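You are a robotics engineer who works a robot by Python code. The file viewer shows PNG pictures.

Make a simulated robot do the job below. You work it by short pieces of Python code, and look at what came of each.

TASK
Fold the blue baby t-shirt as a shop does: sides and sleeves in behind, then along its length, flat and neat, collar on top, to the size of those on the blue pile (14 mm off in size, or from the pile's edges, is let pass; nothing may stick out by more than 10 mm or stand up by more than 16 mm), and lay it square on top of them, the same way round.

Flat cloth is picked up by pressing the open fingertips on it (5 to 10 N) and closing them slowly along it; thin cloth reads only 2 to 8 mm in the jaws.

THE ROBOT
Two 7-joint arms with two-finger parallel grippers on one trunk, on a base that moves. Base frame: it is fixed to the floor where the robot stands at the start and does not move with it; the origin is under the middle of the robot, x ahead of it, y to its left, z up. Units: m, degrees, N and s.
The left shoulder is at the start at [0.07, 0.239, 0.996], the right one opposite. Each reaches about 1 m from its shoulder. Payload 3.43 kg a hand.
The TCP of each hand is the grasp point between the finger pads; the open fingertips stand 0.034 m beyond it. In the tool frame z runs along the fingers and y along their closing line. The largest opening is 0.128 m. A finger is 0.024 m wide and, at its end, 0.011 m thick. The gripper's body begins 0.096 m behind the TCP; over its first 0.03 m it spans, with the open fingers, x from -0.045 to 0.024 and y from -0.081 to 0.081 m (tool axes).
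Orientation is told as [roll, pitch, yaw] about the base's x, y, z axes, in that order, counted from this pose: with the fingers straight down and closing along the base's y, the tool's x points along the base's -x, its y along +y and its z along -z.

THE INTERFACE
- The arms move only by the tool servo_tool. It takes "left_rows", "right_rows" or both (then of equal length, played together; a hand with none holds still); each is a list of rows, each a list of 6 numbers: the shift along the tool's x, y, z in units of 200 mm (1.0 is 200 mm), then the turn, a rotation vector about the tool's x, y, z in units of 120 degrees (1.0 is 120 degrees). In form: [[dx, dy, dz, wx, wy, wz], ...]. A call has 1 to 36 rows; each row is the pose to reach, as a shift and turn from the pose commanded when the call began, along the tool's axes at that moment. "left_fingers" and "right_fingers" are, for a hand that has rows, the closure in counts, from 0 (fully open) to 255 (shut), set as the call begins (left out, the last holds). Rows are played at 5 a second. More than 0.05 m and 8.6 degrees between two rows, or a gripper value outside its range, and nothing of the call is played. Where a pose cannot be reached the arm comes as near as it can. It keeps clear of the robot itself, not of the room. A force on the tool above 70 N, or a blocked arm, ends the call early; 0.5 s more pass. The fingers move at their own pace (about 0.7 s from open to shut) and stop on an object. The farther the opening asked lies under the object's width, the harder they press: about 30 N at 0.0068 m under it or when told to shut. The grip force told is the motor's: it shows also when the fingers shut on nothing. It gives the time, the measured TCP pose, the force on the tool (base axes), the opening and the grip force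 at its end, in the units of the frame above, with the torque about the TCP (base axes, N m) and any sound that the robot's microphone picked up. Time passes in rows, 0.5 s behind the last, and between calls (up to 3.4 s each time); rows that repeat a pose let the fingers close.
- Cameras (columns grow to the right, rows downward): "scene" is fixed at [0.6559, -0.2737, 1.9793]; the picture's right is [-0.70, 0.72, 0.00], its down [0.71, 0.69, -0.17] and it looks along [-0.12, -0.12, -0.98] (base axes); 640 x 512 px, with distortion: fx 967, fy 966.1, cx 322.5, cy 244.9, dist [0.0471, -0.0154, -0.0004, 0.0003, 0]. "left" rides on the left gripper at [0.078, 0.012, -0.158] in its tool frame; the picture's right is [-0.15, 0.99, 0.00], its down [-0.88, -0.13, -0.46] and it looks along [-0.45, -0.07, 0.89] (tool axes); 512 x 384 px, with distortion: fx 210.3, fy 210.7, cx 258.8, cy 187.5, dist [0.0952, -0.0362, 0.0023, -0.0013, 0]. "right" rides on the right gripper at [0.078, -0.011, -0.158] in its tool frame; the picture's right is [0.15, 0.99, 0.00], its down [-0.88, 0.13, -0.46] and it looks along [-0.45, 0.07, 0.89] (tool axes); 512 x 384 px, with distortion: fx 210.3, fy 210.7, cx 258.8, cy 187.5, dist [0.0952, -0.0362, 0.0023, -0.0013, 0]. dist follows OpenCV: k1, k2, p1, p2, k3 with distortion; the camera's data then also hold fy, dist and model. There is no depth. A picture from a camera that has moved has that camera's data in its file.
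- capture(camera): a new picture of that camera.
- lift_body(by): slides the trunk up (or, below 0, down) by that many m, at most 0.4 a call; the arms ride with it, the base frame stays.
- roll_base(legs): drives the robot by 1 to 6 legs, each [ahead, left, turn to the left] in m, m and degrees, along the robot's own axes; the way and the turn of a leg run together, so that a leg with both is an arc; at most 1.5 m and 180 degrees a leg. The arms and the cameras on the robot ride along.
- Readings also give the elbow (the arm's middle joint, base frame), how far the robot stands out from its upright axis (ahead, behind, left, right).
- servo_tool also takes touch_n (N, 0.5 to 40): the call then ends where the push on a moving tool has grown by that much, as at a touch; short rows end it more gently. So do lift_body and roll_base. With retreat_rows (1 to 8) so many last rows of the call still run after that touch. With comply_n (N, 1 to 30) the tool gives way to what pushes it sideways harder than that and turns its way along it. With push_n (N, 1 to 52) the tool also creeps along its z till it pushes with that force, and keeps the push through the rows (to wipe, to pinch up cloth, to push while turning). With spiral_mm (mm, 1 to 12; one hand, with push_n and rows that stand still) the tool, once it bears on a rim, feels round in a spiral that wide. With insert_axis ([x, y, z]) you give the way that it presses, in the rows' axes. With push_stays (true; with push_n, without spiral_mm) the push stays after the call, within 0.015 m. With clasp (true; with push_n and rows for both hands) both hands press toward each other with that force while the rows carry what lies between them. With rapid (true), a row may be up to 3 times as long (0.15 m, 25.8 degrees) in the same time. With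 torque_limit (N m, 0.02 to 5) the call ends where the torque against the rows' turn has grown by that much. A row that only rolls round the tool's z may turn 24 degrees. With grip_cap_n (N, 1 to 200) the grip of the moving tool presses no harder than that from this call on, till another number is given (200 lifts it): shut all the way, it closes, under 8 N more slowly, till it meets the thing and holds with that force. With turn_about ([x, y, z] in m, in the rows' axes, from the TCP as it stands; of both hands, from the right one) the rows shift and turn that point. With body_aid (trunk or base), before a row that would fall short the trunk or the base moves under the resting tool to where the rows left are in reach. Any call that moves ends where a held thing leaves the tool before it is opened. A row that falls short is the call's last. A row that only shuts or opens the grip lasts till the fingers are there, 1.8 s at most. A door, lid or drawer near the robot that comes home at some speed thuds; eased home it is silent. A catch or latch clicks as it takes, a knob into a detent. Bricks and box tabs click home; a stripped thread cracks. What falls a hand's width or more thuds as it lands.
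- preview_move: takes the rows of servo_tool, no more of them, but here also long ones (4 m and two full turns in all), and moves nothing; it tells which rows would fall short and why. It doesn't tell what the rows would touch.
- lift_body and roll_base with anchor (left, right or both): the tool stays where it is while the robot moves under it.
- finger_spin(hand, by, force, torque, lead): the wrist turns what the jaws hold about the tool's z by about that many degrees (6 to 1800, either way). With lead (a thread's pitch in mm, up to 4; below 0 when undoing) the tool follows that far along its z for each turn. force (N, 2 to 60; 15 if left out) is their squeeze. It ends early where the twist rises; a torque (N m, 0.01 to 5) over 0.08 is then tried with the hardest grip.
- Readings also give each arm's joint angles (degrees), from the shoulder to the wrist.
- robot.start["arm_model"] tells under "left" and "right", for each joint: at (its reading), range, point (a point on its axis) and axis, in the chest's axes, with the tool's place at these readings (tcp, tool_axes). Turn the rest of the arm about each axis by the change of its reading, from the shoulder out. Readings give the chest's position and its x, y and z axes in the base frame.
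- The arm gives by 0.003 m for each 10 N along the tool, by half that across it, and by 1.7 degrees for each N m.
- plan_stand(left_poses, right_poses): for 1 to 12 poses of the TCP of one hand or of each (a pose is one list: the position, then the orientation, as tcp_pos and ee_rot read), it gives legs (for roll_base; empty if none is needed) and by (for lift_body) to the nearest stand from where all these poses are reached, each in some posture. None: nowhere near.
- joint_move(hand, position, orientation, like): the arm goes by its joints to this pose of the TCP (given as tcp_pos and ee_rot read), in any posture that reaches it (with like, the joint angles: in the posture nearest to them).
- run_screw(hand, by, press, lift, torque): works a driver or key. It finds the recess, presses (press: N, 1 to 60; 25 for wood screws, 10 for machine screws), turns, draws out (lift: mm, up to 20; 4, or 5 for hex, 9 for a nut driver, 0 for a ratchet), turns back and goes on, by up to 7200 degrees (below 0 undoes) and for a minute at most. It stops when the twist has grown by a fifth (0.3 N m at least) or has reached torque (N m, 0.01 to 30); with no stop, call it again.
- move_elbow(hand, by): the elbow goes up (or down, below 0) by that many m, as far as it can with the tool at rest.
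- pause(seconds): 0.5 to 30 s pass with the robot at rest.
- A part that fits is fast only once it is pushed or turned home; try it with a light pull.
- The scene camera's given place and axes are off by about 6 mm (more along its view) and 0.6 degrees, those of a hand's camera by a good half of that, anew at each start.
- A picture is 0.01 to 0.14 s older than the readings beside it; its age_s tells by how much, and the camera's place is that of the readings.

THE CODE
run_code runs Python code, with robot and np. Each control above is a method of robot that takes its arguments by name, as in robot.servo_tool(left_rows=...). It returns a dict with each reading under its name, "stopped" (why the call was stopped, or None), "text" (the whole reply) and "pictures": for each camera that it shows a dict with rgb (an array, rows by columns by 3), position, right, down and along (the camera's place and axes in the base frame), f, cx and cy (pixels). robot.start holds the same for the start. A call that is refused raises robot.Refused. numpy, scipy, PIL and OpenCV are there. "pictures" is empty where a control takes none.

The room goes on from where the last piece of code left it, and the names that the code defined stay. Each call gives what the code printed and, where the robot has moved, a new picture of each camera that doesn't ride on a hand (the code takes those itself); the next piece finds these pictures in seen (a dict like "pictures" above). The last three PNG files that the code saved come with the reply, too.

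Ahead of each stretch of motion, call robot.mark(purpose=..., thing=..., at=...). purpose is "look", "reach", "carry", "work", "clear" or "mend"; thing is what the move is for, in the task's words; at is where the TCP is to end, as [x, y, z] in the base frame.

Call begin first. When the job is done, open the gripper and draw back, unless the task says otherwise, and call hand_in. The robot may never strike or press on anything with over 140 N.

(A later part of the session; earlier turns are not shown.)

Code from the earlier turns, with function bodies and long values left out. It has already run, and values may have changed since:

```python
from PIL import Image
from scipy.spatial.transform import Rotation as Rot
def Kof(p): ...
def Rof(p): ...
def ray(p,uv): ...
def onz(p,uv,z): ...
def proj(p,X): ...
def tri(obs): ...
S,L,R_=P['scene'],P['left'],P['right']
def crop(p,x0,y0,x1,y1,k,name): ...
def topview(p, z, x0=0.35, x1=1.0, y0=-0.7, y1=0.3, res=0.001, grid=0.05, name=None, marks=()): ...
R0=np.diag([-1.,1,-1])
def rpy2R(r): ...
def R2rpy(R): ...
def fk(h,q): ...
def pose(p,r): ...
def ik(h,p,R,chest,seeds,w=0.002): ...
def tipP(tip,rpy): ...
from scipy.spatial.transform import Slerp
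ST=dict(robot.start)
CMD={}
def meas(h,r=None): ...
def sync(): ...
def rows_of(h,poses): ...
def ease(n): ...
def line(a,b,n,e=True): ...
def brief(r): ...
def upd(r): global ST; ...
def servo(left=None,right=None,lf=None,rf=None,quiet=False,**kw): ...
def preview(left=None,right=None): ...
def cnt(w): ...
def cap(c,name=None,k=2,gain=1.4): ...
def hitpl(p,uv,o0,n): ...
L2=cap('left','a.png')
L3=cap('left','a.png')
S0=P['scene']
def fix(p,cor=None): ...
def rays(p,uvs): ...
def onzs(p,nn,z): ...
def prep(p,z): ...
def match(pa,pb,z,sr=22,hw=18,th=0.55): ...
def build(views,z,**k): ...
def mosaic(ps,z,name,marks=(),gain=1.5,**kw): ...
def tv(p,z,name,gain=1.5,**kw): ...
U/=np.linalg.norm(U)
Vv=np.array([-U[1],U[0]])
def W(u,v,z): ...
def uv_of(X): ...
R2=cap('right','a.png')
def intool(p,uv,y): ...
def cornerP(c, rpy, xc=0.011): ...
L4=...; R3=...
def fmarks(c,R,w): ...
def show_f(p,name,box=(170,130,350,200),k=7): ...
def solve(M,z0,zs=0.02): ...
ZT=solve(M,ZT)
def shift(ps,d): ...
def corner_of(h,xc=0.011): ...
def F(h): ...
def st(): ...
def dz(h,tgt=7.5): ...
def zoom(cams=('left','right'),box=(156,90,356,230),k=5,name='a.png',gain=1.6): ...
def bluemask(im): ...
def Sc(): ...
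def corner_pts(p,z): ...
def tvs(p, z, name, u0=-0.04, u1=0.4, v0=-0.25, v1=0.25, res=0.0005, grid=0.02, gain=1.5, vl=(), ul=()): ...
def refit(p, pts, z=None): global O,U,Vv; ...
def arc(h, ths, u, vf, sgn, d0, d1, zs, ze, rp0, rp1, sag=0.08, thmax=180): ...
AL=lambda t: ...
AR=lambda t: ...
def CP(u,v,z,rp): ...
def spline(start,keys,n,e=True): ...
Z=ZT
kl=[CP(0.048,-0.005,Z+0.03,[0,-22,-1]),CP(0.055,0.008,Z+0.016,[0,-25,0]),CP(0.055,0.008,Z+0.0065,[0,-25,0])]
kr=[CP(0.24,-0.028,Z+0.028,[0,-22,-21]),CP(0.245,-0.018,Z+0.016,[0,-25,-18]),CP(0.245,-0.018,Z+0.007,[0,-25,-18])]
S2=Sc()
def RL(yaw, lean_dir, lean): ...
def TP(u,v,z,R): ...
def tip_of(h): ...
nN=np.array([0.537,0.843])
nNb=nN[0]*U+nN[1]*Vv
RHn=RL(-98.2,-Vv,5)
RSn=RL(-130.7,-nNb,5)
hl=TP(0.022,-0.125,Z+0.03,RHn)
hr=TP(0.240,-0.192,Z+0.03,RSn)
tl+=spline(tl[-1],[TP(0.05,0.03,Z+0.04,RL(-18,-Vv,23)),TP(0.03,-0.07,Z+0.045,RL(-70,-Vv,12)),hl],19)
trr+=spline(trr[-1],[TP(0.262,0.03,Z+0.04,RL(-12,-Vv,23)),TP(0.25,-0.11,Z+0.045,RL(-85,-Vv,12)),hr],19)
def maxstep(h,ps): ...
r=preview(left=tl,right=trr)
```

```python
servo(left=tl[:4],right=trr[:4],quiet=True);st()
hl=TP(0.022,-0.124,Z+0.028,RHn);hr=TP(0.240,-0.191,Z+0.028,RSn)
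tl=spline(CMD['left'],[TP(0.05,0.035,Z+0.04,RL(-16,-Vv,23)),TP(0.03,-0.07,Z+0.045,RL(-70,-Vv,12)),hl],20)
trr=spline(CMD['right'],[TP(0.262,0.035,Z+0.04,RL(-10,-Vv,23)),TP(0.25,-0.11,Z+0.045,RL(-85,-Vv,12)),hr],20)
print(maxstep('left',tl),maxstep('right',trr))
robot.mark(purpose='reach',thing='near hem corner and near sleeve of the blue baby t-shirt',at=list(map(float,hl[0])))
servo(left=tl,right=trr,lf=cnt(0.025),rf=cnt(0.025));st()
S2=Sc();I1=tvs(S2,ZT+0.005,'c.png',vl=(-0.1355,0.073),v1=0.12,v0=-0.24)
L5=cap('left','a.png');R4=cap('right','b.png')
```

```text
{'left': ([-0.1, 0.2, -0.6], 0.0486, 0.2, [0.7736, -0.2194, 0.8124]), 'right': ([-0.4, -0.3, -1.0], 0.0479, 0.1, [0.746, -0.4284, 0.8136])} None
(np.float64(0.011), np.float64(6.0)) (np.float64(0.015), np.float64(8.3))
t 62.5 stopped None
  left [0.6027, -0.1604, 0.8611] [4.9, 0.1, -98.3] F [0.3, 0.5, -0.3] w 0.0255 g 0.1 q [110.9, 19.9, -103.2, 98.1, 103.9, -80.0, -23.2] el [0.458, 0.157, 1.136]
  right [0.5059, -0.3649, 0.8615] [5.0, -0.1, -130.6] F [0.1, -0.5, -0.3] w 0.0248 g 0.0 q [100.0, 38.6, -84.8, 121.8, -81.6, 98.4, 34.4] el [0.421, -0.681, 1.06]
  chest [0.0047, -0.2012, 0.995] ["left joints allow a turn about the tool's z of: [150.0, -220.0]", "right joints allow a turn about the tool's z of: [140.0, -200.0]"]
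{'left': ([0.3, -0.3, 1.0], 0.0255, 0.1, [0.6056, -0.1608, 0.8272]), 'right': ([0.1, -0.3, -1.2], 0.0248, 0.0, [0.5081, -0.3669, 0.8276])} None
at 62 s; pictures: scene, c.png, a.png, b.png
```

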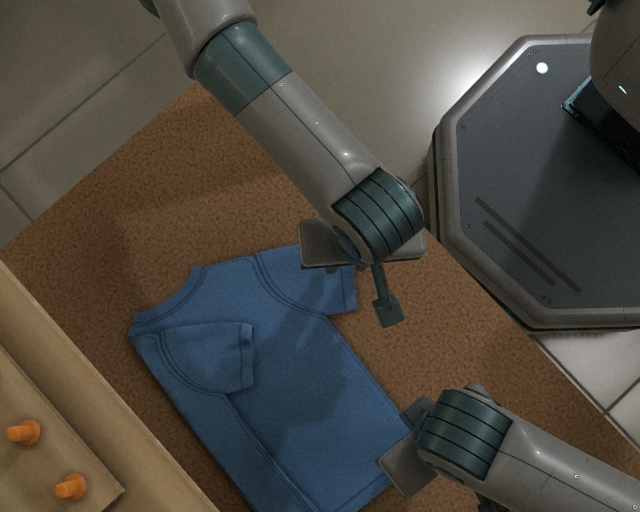

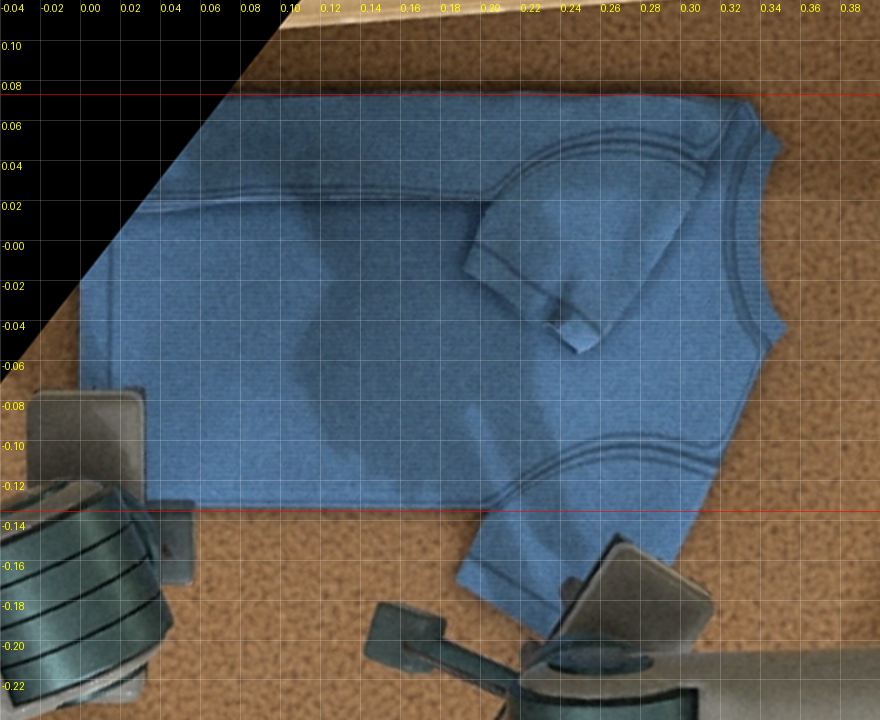

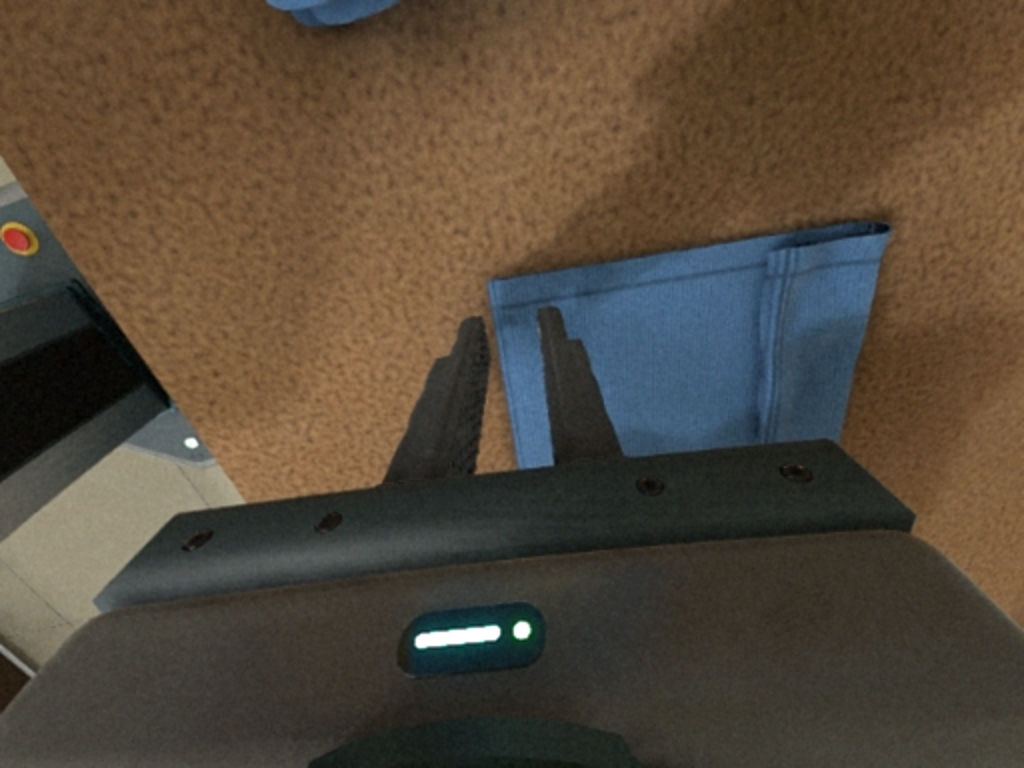

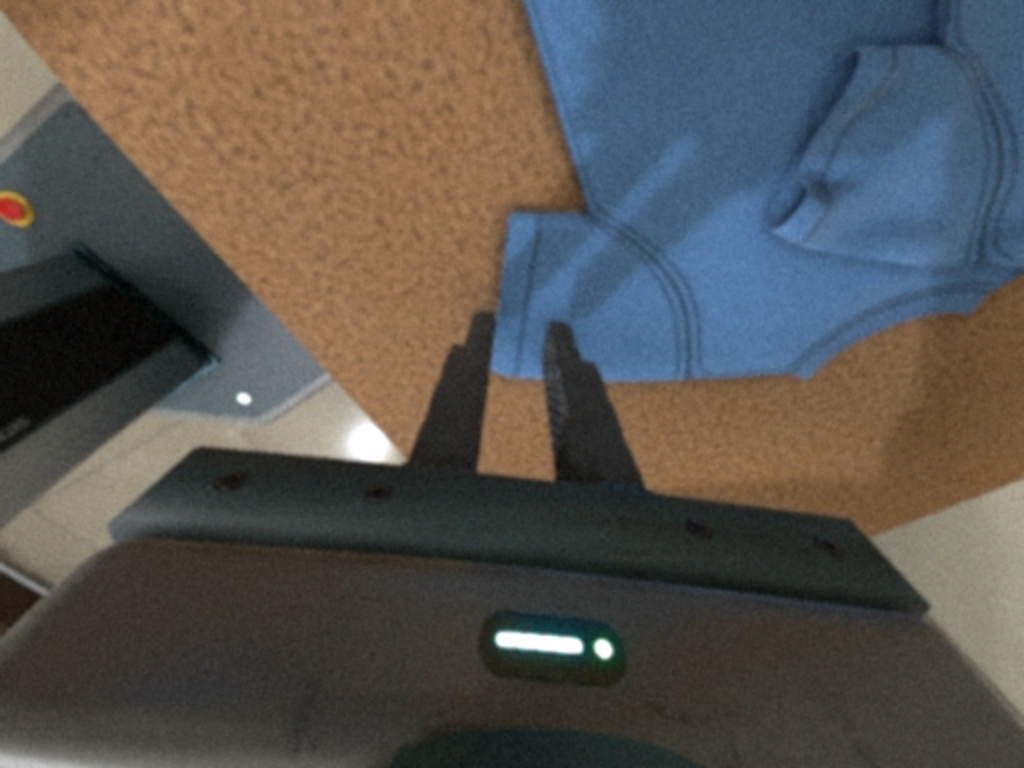

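```python
V=[S0,L,L2,L3,R_,R2,L4,R3,L5,R4]
M=build(V,ZT,sr=8);ZT=solve(M,ZT)
ims=[tvs(L5,ZT+0.003,None,u0=-0.03,u1=0.1,v0=-0.16,v1=0.1,res=0.0003,vl=(-0.1355,0.073)),tvs(R4,ZT+0.003,None,u0=0.16,u1=0.37,v0=-0.24,v1=0.02,res=0.0003,vl=(-0.1355,))]
I=Image.new('RGB',(sum(i.width for i in ims),ims[0].height));I.paste(ims[0],(0,0));I.paste(ims[1],(ims[0].width,0));I.save('a.png')
```

```text
(0, 1, 29) (0, 2, 31) (0, 3, 49) (0, 4, 50) (0, 5, 29) (0, 6, 0) (0, 7, 0) (0, 8, 49) (0, 9, 49) (1, 2, 64) (1, 3, 48) (1, 4, 0) (1, 5, 1) (1, 6, 21) (1, 7, 10) (1, 8, 39) (1, 9, 5) (2, 3, 41) (2, 4, 0) (2, 5, 1) (2, 6, 10) (2, 7, 0) (2, 8, 36) (2, 9, 0) (3, 4, 0) (3, 5, 34) (3, 6, 4) (3, 7, 0) (3, 8, 25) (3, 9, 19) (4, 5, 0) (4, 6, 0) (4, 7, 0) (4, 8, 13) (4, 9, 0) (5, 6, 0) (5, 7, 0) (5, 8, 0) (5, 9, 11) (6, 7, 9) (6, 8, 8) (6, 9, 0) (7, 8, 1) (7, 9, 0) (8, 9, 0) 
[np.float64(0.4), np.float64(0.2), np.float64(0.4), np.float64(0.4), np.float64(0.3), np.float64(0.4), np.float64(0.5), np.float64(0.5), np.float64(0.3), np.float64(0.7), np.float64(0.3), np.float64(0.3), np.float64(0.9), np.float64(0.3), np.float64(0.6), np.float64(0.4), np.float64(0.5), np.float64(0.3), np.float64(0.7), np.float64(0.5), np.float64(0.5), np.float64(1.1), np.float64(0.4)]
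z 0.7990232366977786 {'scene': (array([ 0.38, -0.3 , -0.31]), array([ 3. ,  1.8, -7.1])), 'left': (array([ 0.54, -0.1 ,  0.32]), array([ 2.7,  1. , -5.5])), 'right': (array([ 0.19,  0.09, -0.15]), array([ 0.3, -0.5, -5.2]))}
at 62 s; pictures: a.png
```

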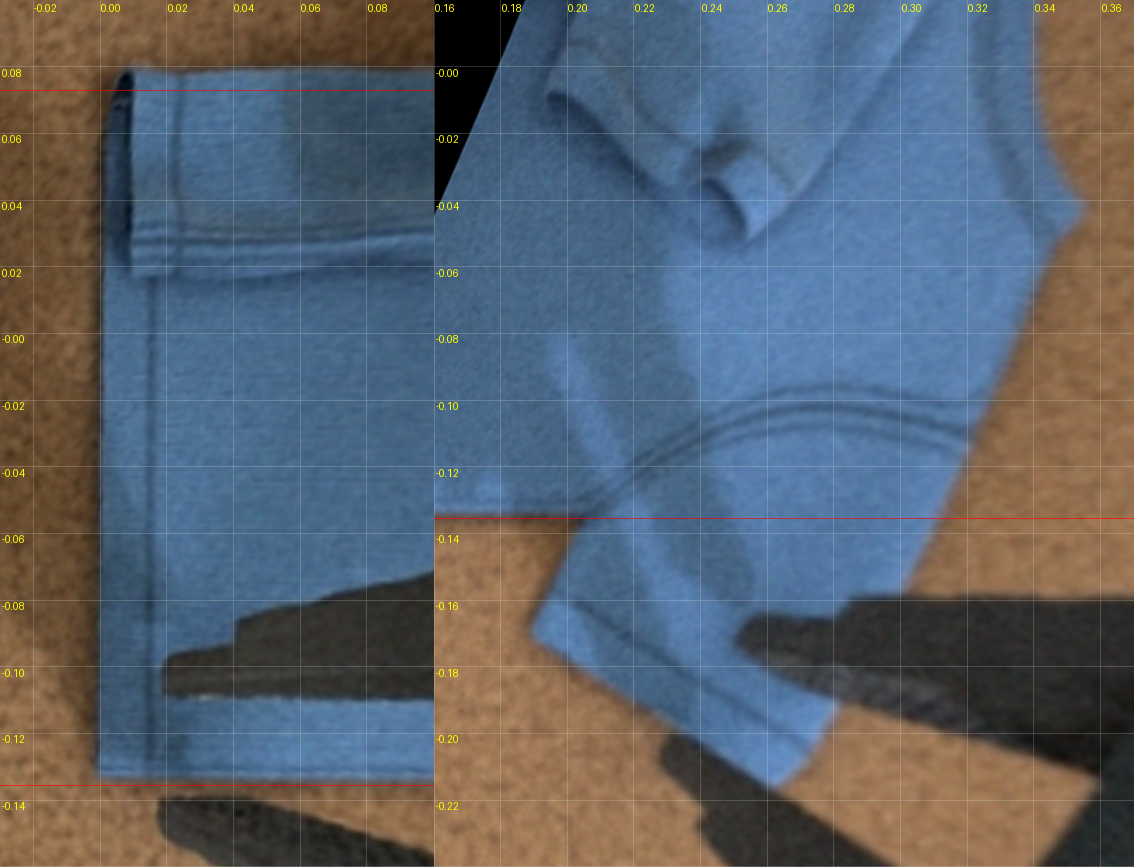

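```python
Z=ZT
RHn=RL(-98.2,-Vv,3.5);RSn=RL(-130.5,-nNb,3.5)
gl=TP(0.02,-0.1255,Z+0.008,RHn);gr=TP(0.2405,-0.193,Z+0.009,RSn)
F0={h:np.array(ST[h+'_ft_force']) for h in('left','right')}
tl=line(CMD['left'],gl,3,e=False)+[shift(gl,[0,0,-0.0025*i]) for i in range(1,4)]
trr=line(CMD['right'],gr,3,e=False)+[shift(gr,[0,0,-0.0025*i]) for i in range(1,4)]
def st(): print({h:(F(h).round(1).tolist(),ST[h+'_width'],ST[h+'_gripper_force'],np.r_[uv_of(tip_of(h)),tip_of(h)[2]-Z].round(4).tolist()) for h in('left','right')},ST['stopped'])
servo(left=tl,right=trr,quiet=True);st()
zoom()
```

```text
{'left': ([0.2, 0.4, 3.2], 0.0255, 0.2, [0.0195, -0.1256, 0.0021]), 'right': ([-0.3, -0.9, 2.6], 0.0248, 0.2, [0.2404, -0.1931, 0.0028])} None
at 64 s; pictures: scene, a.png
```

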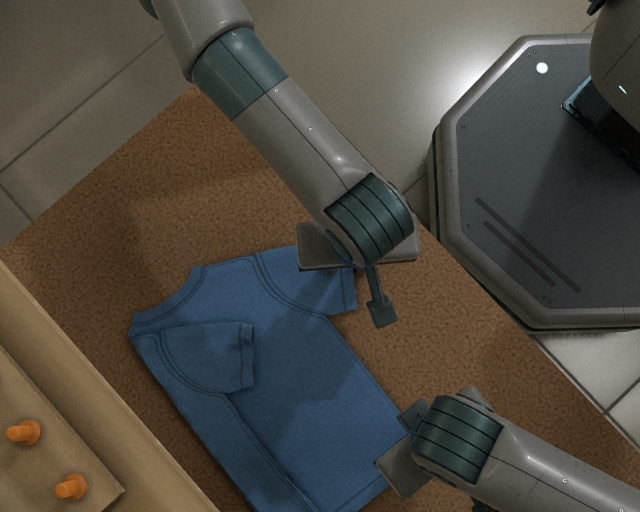

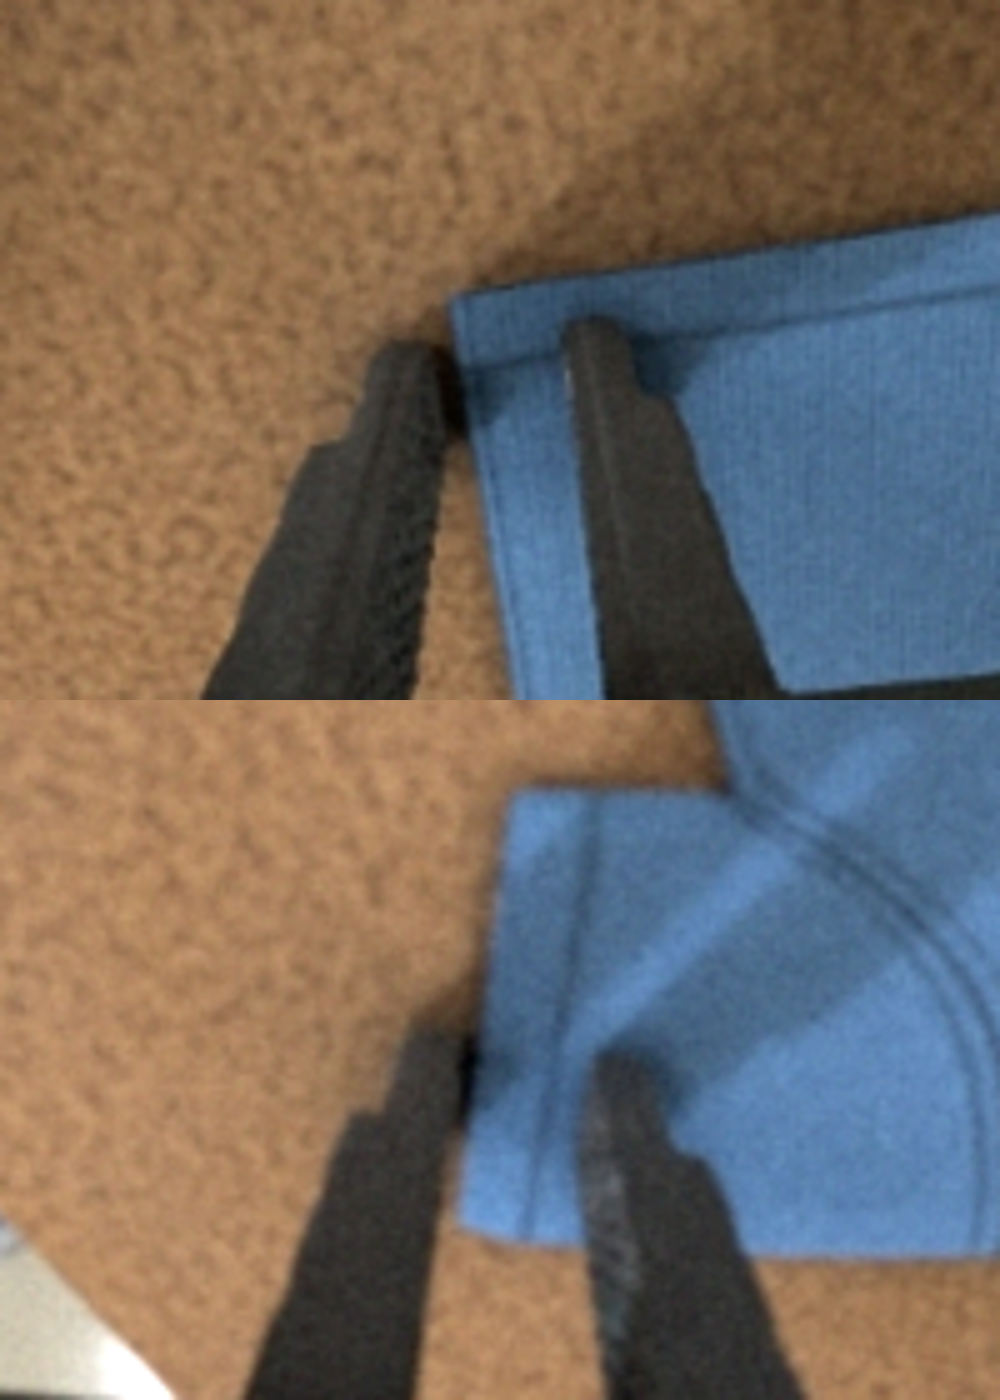

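```python
robot.mark(purpose='work',thing='pinch up the near side of the blue baby t-shirt',at=list(map(float,CMD['left'][0]+np.r_[Vv*0.01,-0.001])))
def dz(h,tgt=6.5): return -np.clip((tgt-F(h)[2])*0.0004,-0.001,0.0015)
for w,s in ((0.0185,0.0033),(0.0125,0.003)):
    servo(left=[shift(CMD['left'],np.r_[Vv*s,dz('left')])],right=[shift(CMD['right'],np.r_[nNb*s,dz('right')])],lf=cnt(w),rf=cnt(w),quiet=True);st()
zoom(name='b.png')
a=shift(CMD['left'],np.r_[Vv*0.0035,0]);b=shift(CMD['right'],np.r_[nNb*0.0035,0])
servo(left=[a,a],right=[b,b],lf=255,rf=255,quiet=True);st()
zoom()
```

```text
{'left': ([-2.9, 0.0, 5.6], 0.0182, 0.0, [0.0195, -0.1237, 0.0021]), 'right': ([-1.1, 0.0, 7.2], 0.0185, 0.0, [0.2415, -0.1914, 0.0027])} None
{'left': ([-4.7, 0.7, 8.8], 0.0123, 0.0, [0.0197, -0.1203, 0.0022]), 'right': ([1.1, 0.5, 5.3], 0.0105, 1.2, [0.2432, -0.1883, 0.0031])} None
{'left': ([-4.2, 0.8, 8.2], 0.0038, 2.6, [0.0198, -0.1173, 0.0024]), 'right': ([-1.2, 1.8, 5.0], 0.0032, 6.8, [0.2444, -0.1862, 0.0033])} None
at 67 s; pictures: scene, b.png, a.png
```

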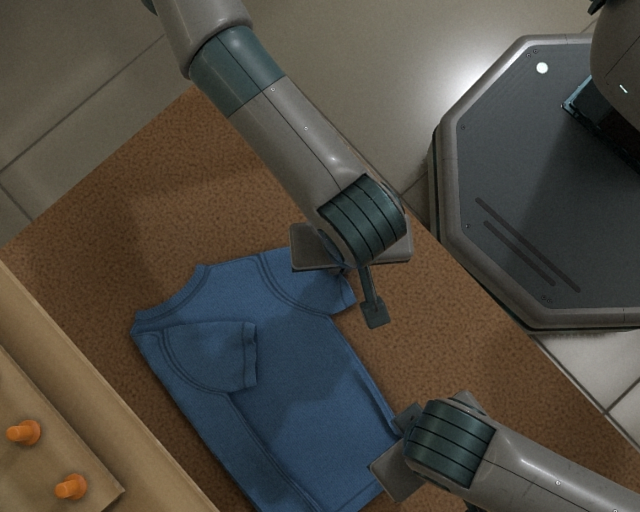

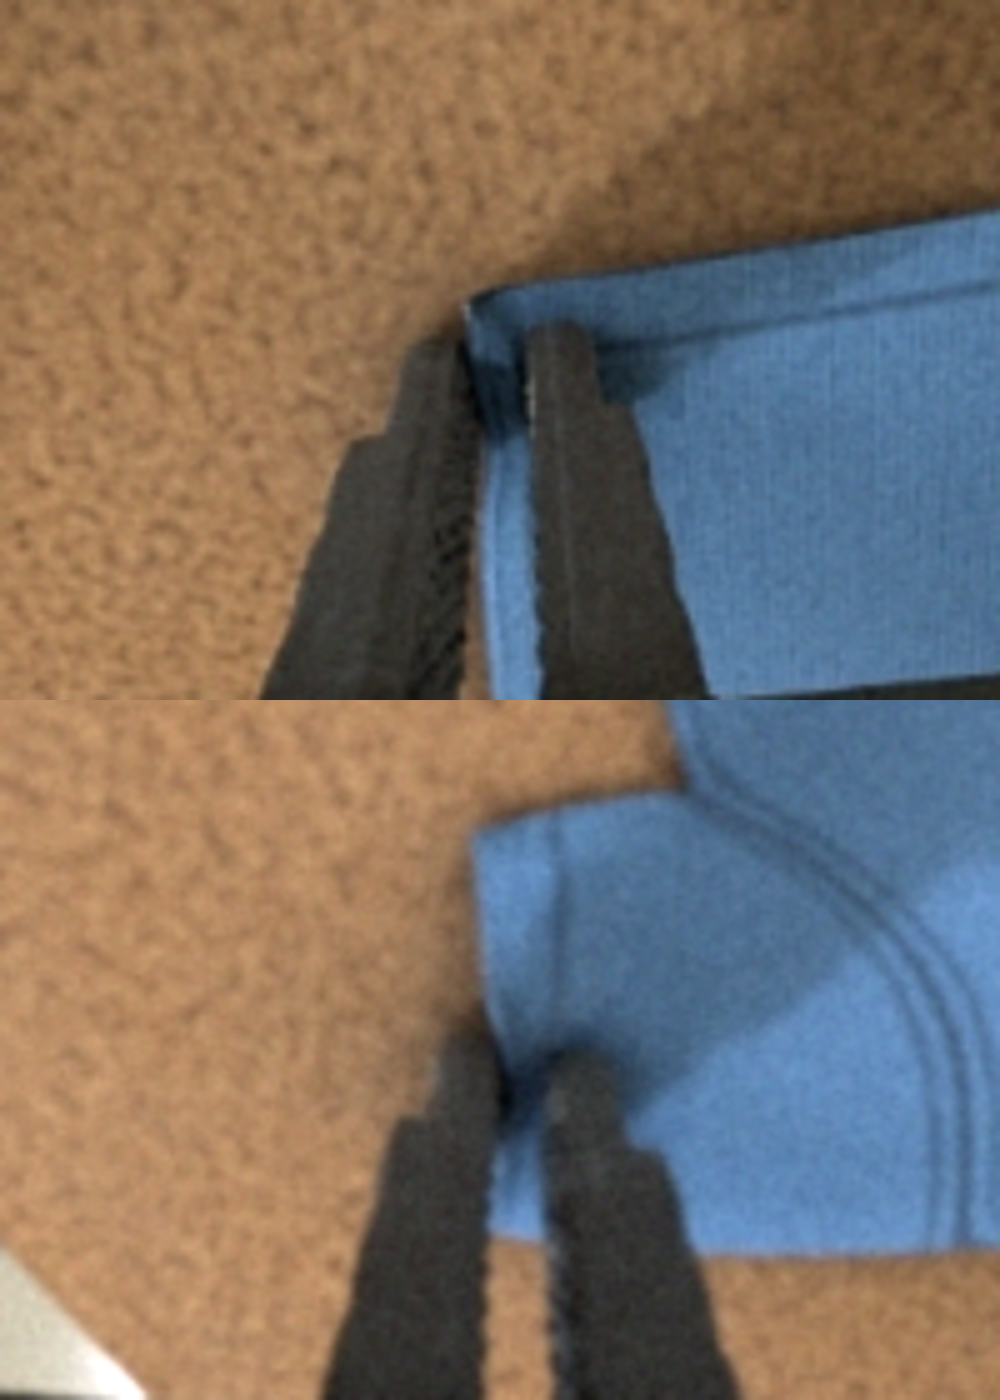

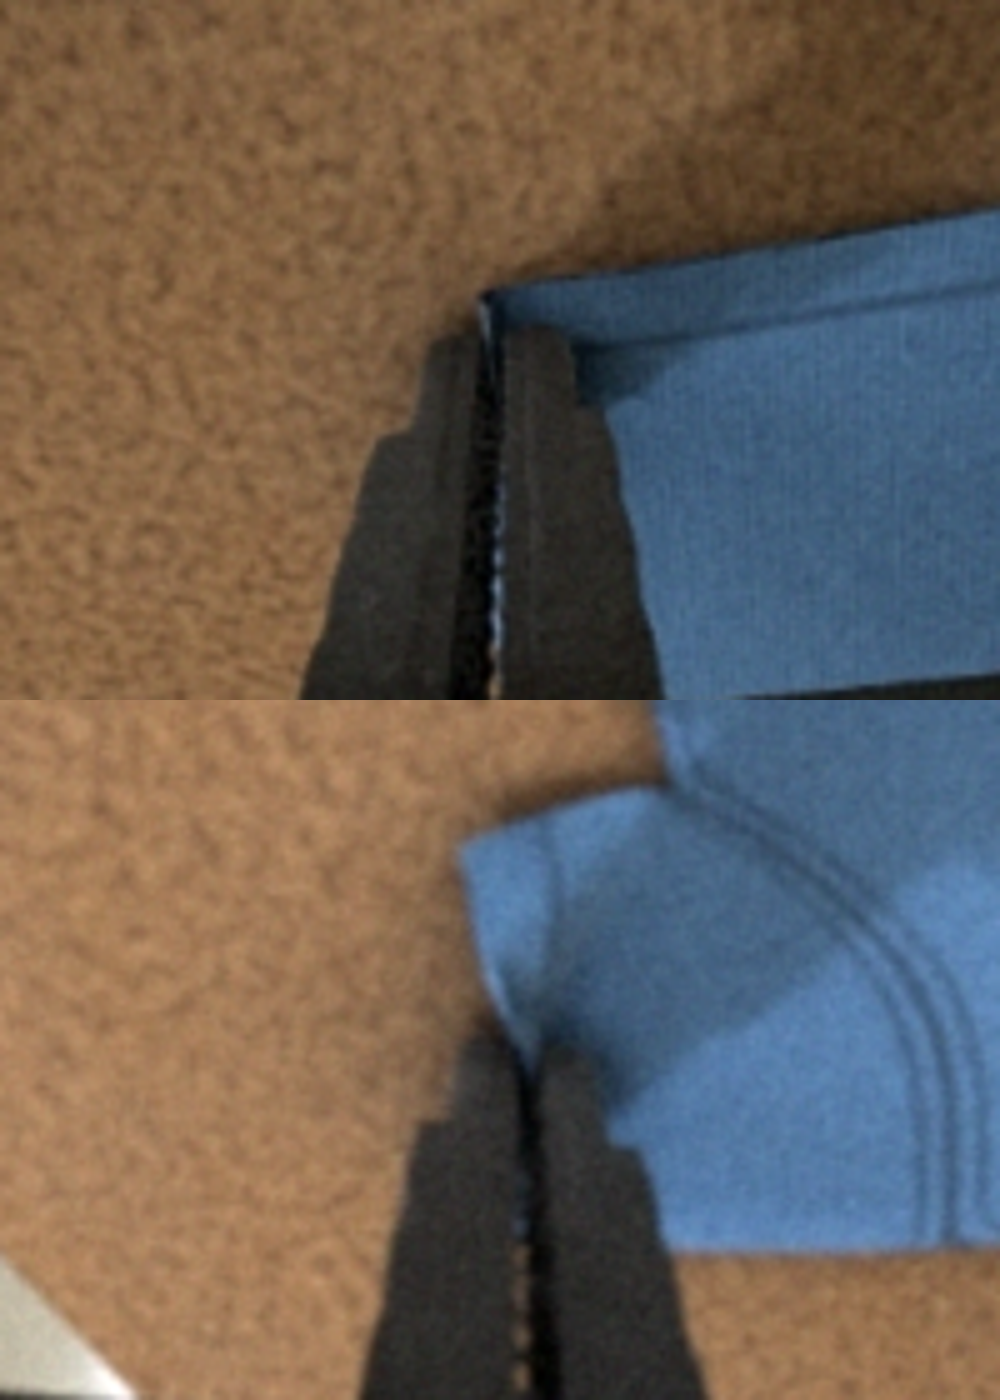

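```python
def arc2(ths,u0,u1,vf,d0,d1,zs,ze,Ra,Rb,sag):
    out=[];sl=Slerp([0,1],Rot.from_matrix([Ra,Rb]))
    for th in ths:
        s=th/180;rho=(d0+(d1-d0)*s)*(1-sag*np.sin(np.radians(th)))
        out.append(TP(u0+(u1-u0)*s,vf-rho*np.cos(np.radians(th)),Z+zs+(ze-zs)*s+rho*np.sin(np.radians(th)),sl(min(1,th/165)).as_matrix()))
    return out
RHe=RL(-98.2,Vv,6);RSe=RL(-68,-Vv,3)
AL=lambda t:arc2(t,0.02,0.019,-0.075,0.042,0.032,0.003,0.006,RHn,RHe,0.0)
AR=lambda t:arc2(t,0.2445,0.247,-0.075,0.111,0.098,0.004,0.008,RSn,RSe,0.08)
ths=np.array([4,11,20,31,43,56,69,82,95,108,120,131,141,149,154])
tl,trr=AL(ths),AR(ths)
print([(p-R[:,2]*0.236).round(3).tolist() for p,R in trr[-5:]],maxstep('right',trr))
r=preview(left=tl,right=trr)
if 'every row' in r['text']:
    robot.mark(purpose='work',thing='fold the near side and sleeve of the blue baby t-shirt in',at=list(map(float,AL([170])[0][0])))
    servo(left=tl,right=trr,quiet=True);st()
    S2=Sc();I1=tvs(S2,ZT+0.005,'c.png',vl=(-0.074,0.072),v1=0.12,v0=-0.16)
    L6=cap('left','a.png');R5=cap('right','b.png')
```

```text
[[0.655, -0.393, 1.158], [0.67, -0.395, 1.148], [0.682, -0.398, 1.136], [0.69, -0.4, 1.125], [0.694, -0.4, 1.118]] (np.float64(0.023), np.float64(4.9))
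every row is in reach
{'left': ([-1.4, -0.4, 0.0], 0.0024, 29.9, [0.0196, -0.0449, 0.0199]), 'right': ([-0.4, 0.2, 0.9], 0.0032, 6.2, [0.2466, 0.0114, 0.0494])} None
at 71 s; pictures: scene, c.png, a.png, b.png
```

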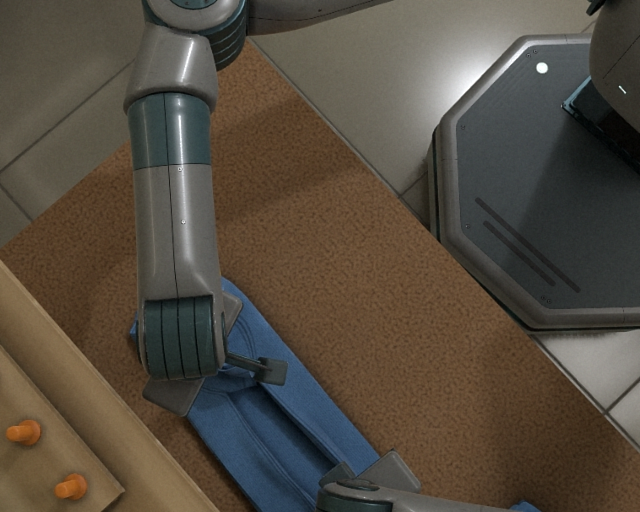

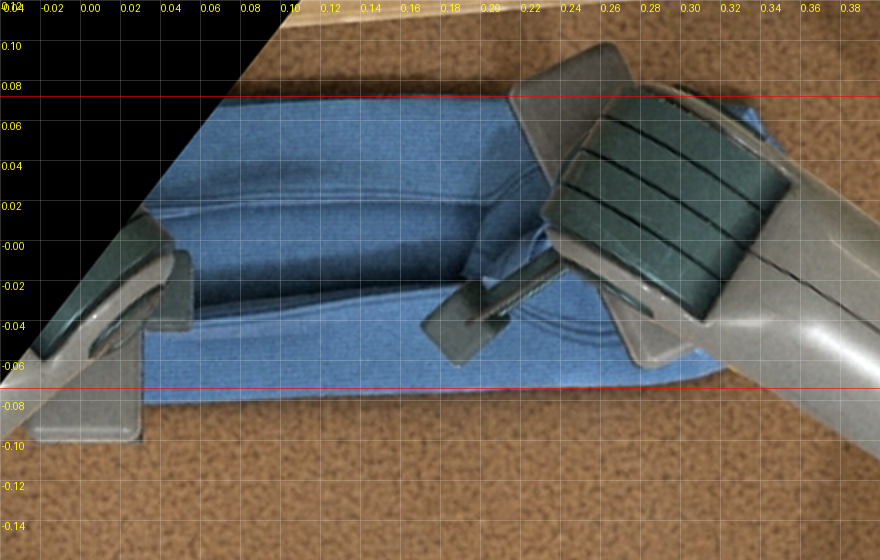

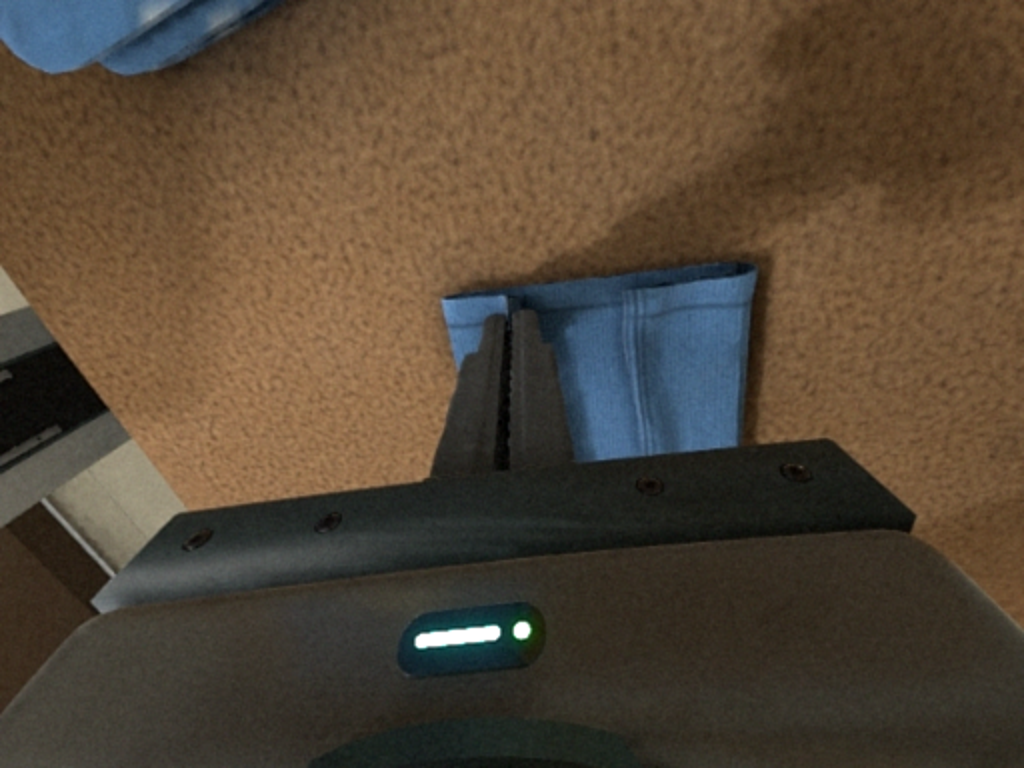

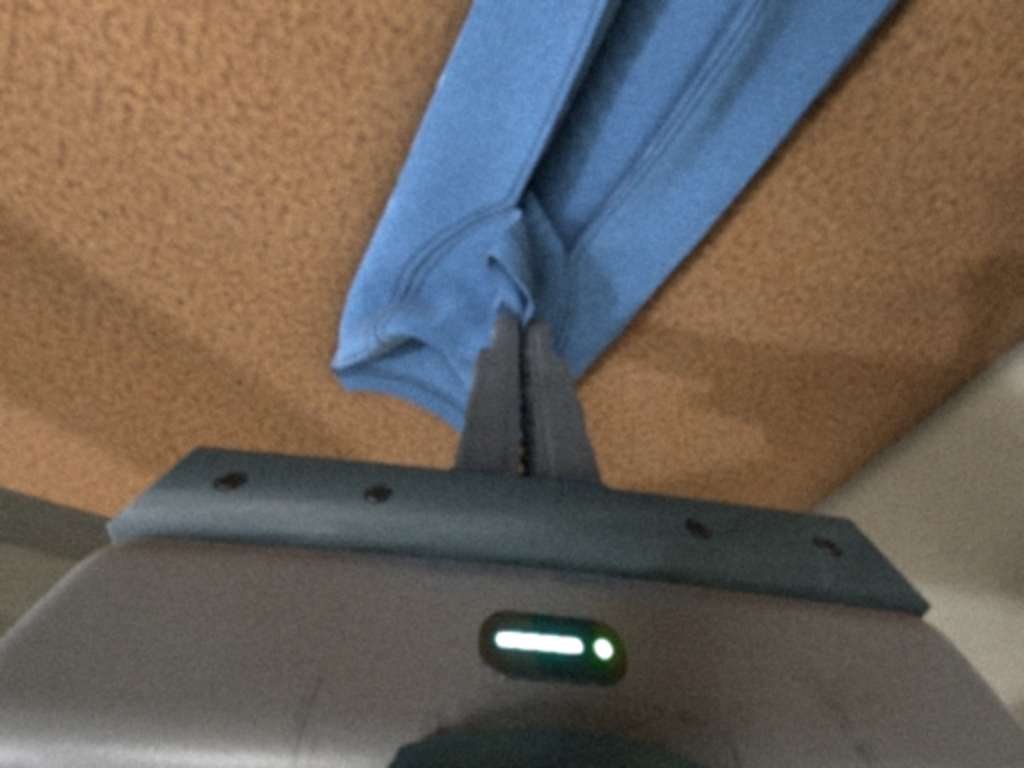

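```python
tl=spline(CMD['left'],[TP(0.019,-0.037,Z+0.012,RHe)],4);trr=spline(CMD['right'],[TP(0.249,0.018,Z+0.036,RSe),TP(0.251,0.021,Z+0.023,RSe)],4)
servo(left=tl,right=trr,quiet=True);st()
zoom(box=(136,70,386,230),k=4,name='b.png')
nE=np.array([-0.51,0.86])
robot.mark(purpose='clear',thing='near flap of the blue baby t-shirt',at=list(map(float,TP(0.019,-0.014,Z+0.013,RHe)[0])))
tl=line(CMD['left'],TP(0.019,-0.014,Z+0.0125,RHe),5,e=False);trr=line(CMD['right'],TP(0.251+nE[0]*0.027,0.021+nE[1]*0.027,Z+0.022,RL(-68,-Vv,7)),5,e=False)
servo(left=tl,right=trr,lf=cnt(0.02),rf=cnt(0.024),quiet=True);st()
S2=Sc();I1=tvs(S2,ZT+0.005,'c.png',vl=(-0.074,0.072),v1=0.12,v0=-0.16)
zoom(box=(136,70,386,230),k=4)
```

```text
{'left': ([-1.5, -0.7, 0.8], 0.0024, 29.9, [0.019, -0.0369, 0.0122]), 'right': ([-0.1, 0.3, 0.7], 0.0032, 6.6, [0.2507, 0.0212, 0.0231])} None
{'left': ([-1.4, -0.3, 0.1], 0.0203, 0.0, [0.0191, -0.014, 0.0118]), 'right': ([-0.2, -0.1, 0.3], 0.0241, 0.1, [0.2372, 0.0441, 0.0218])} None
at 75 s; pictures: scene, b.png, c.png, a.png
```

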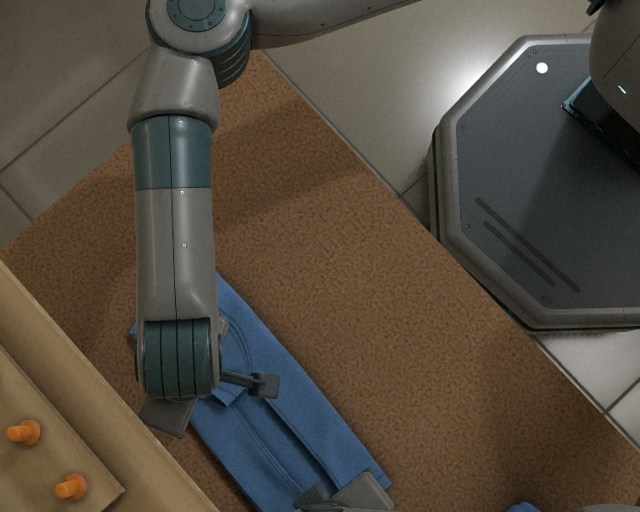

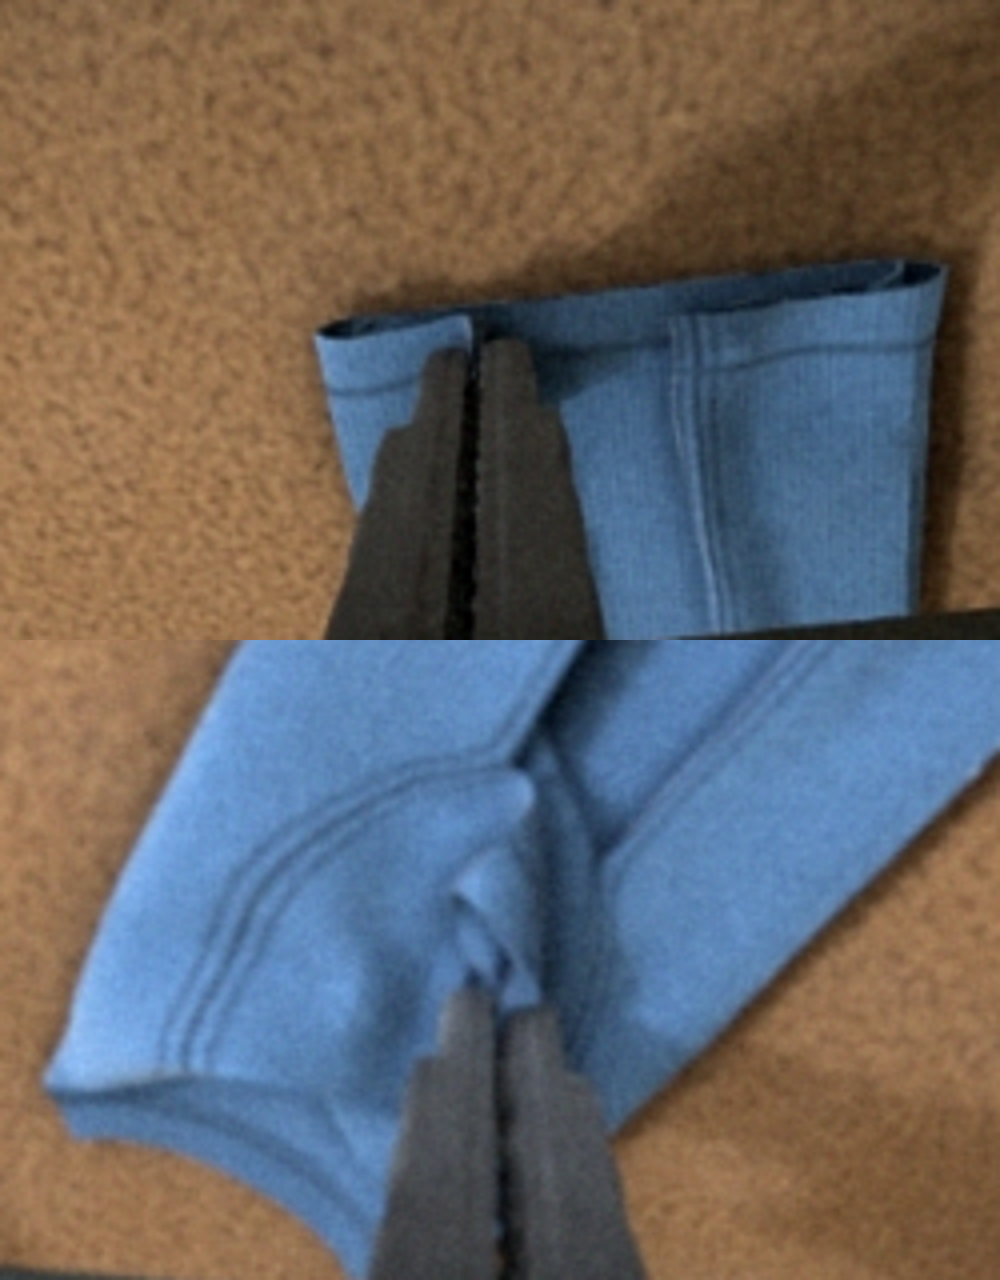

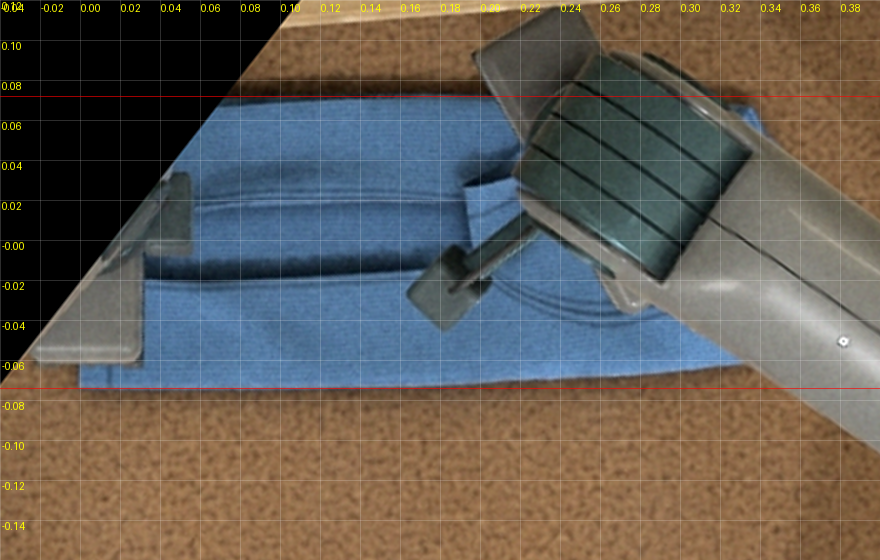

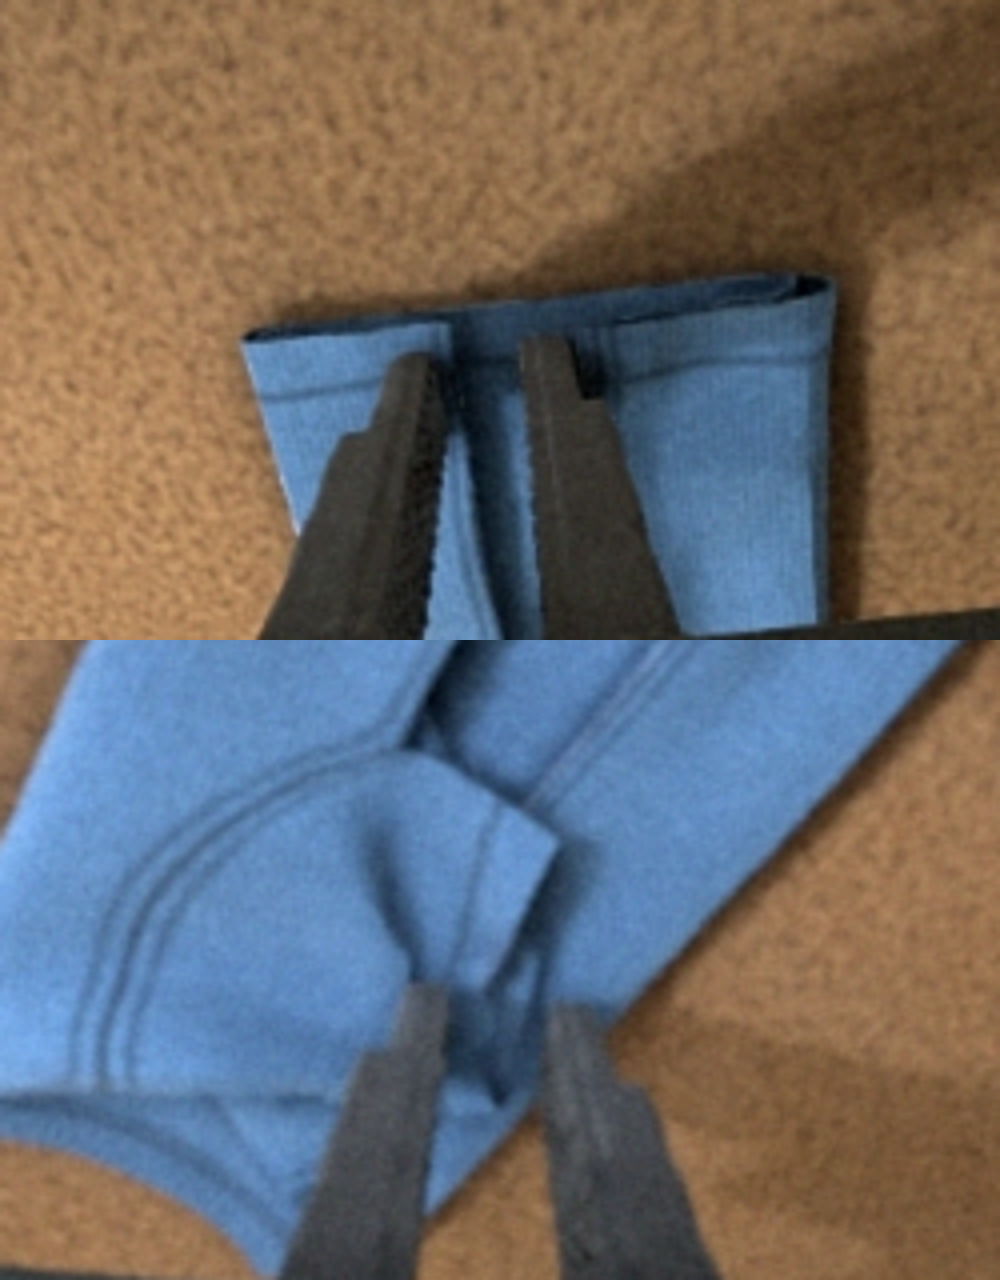

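```python
def RB(pitch,lean,yaw=-8.2):
    # closing line along the strip; pitch<0 leans the wrist to the robot, lean>0 leans it toward -u (the pile's side)
    Ry=Rot.from_euler('z',yaw,degrees=True).as_matrix()
    return Ry@Rot.from_euler('x',-lean,degrees=True).as_matrix()@Rot.from_euler('y',pitch,degrees=True).as_matrix()@R0
print(RB(-20,10)[:,2])
kl=[TP(0.019,-0.015,Z+0.03,RHe),TP(0.014,-0.035,Z+0.05,RB(-8,2,-60)),TP(0.008,-0.05,Z+0.045,RB(-24,7))]
kr=[TP(0.238,0.042,Z+0.04,RL(-68,-Vv,9)),TP(0.265,0.0,Z+0.048,RB(-15,0,-40)),CP(0.287,-0.036,Z+0.032,[0,-20,-8.2])]
tl=spline(CMD['left'],kl,16);trr=spline(CMD['right'],kr,16);print(maxstep('left',tl),maxstep('right',trr))
robot.mark(purpose='reach',thing='near shoulder and hem of the blue baby t-shirt',at=list(map(float,trr[-1][0])))
r=preview(left=tl,right=trr)
if 'every row' in r['text']:
    servo(left=tl,right=trr,quiet=True);st()
    S2=Sc();I1=tvs(S2,ZT+0.005,'c.png',vl=(-0.074,0.072),v1=0.12,v0=-0.16)
    L7=cap('left','a.png');R6=cap('right','b.png')
```

```text
[ 0.3152498  -0.21028961 -0.92541658]
(np.float64(0.014), np.float64(8.2)) (np.float64(0.01), np.float64(5.4))
every row is in reach
{'left': ([-0.5, 0.6, -0.2], 0.0203, 0.1, [0.0084, -0.0499, 0.045]), 'right': ([-0.2, 0.2, 0.7], 0.0241, 0.0, [0.2867, -0.0253, 0.0352])} None
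at 79 s; pictures: scene, c.png, a.png, b.png
```

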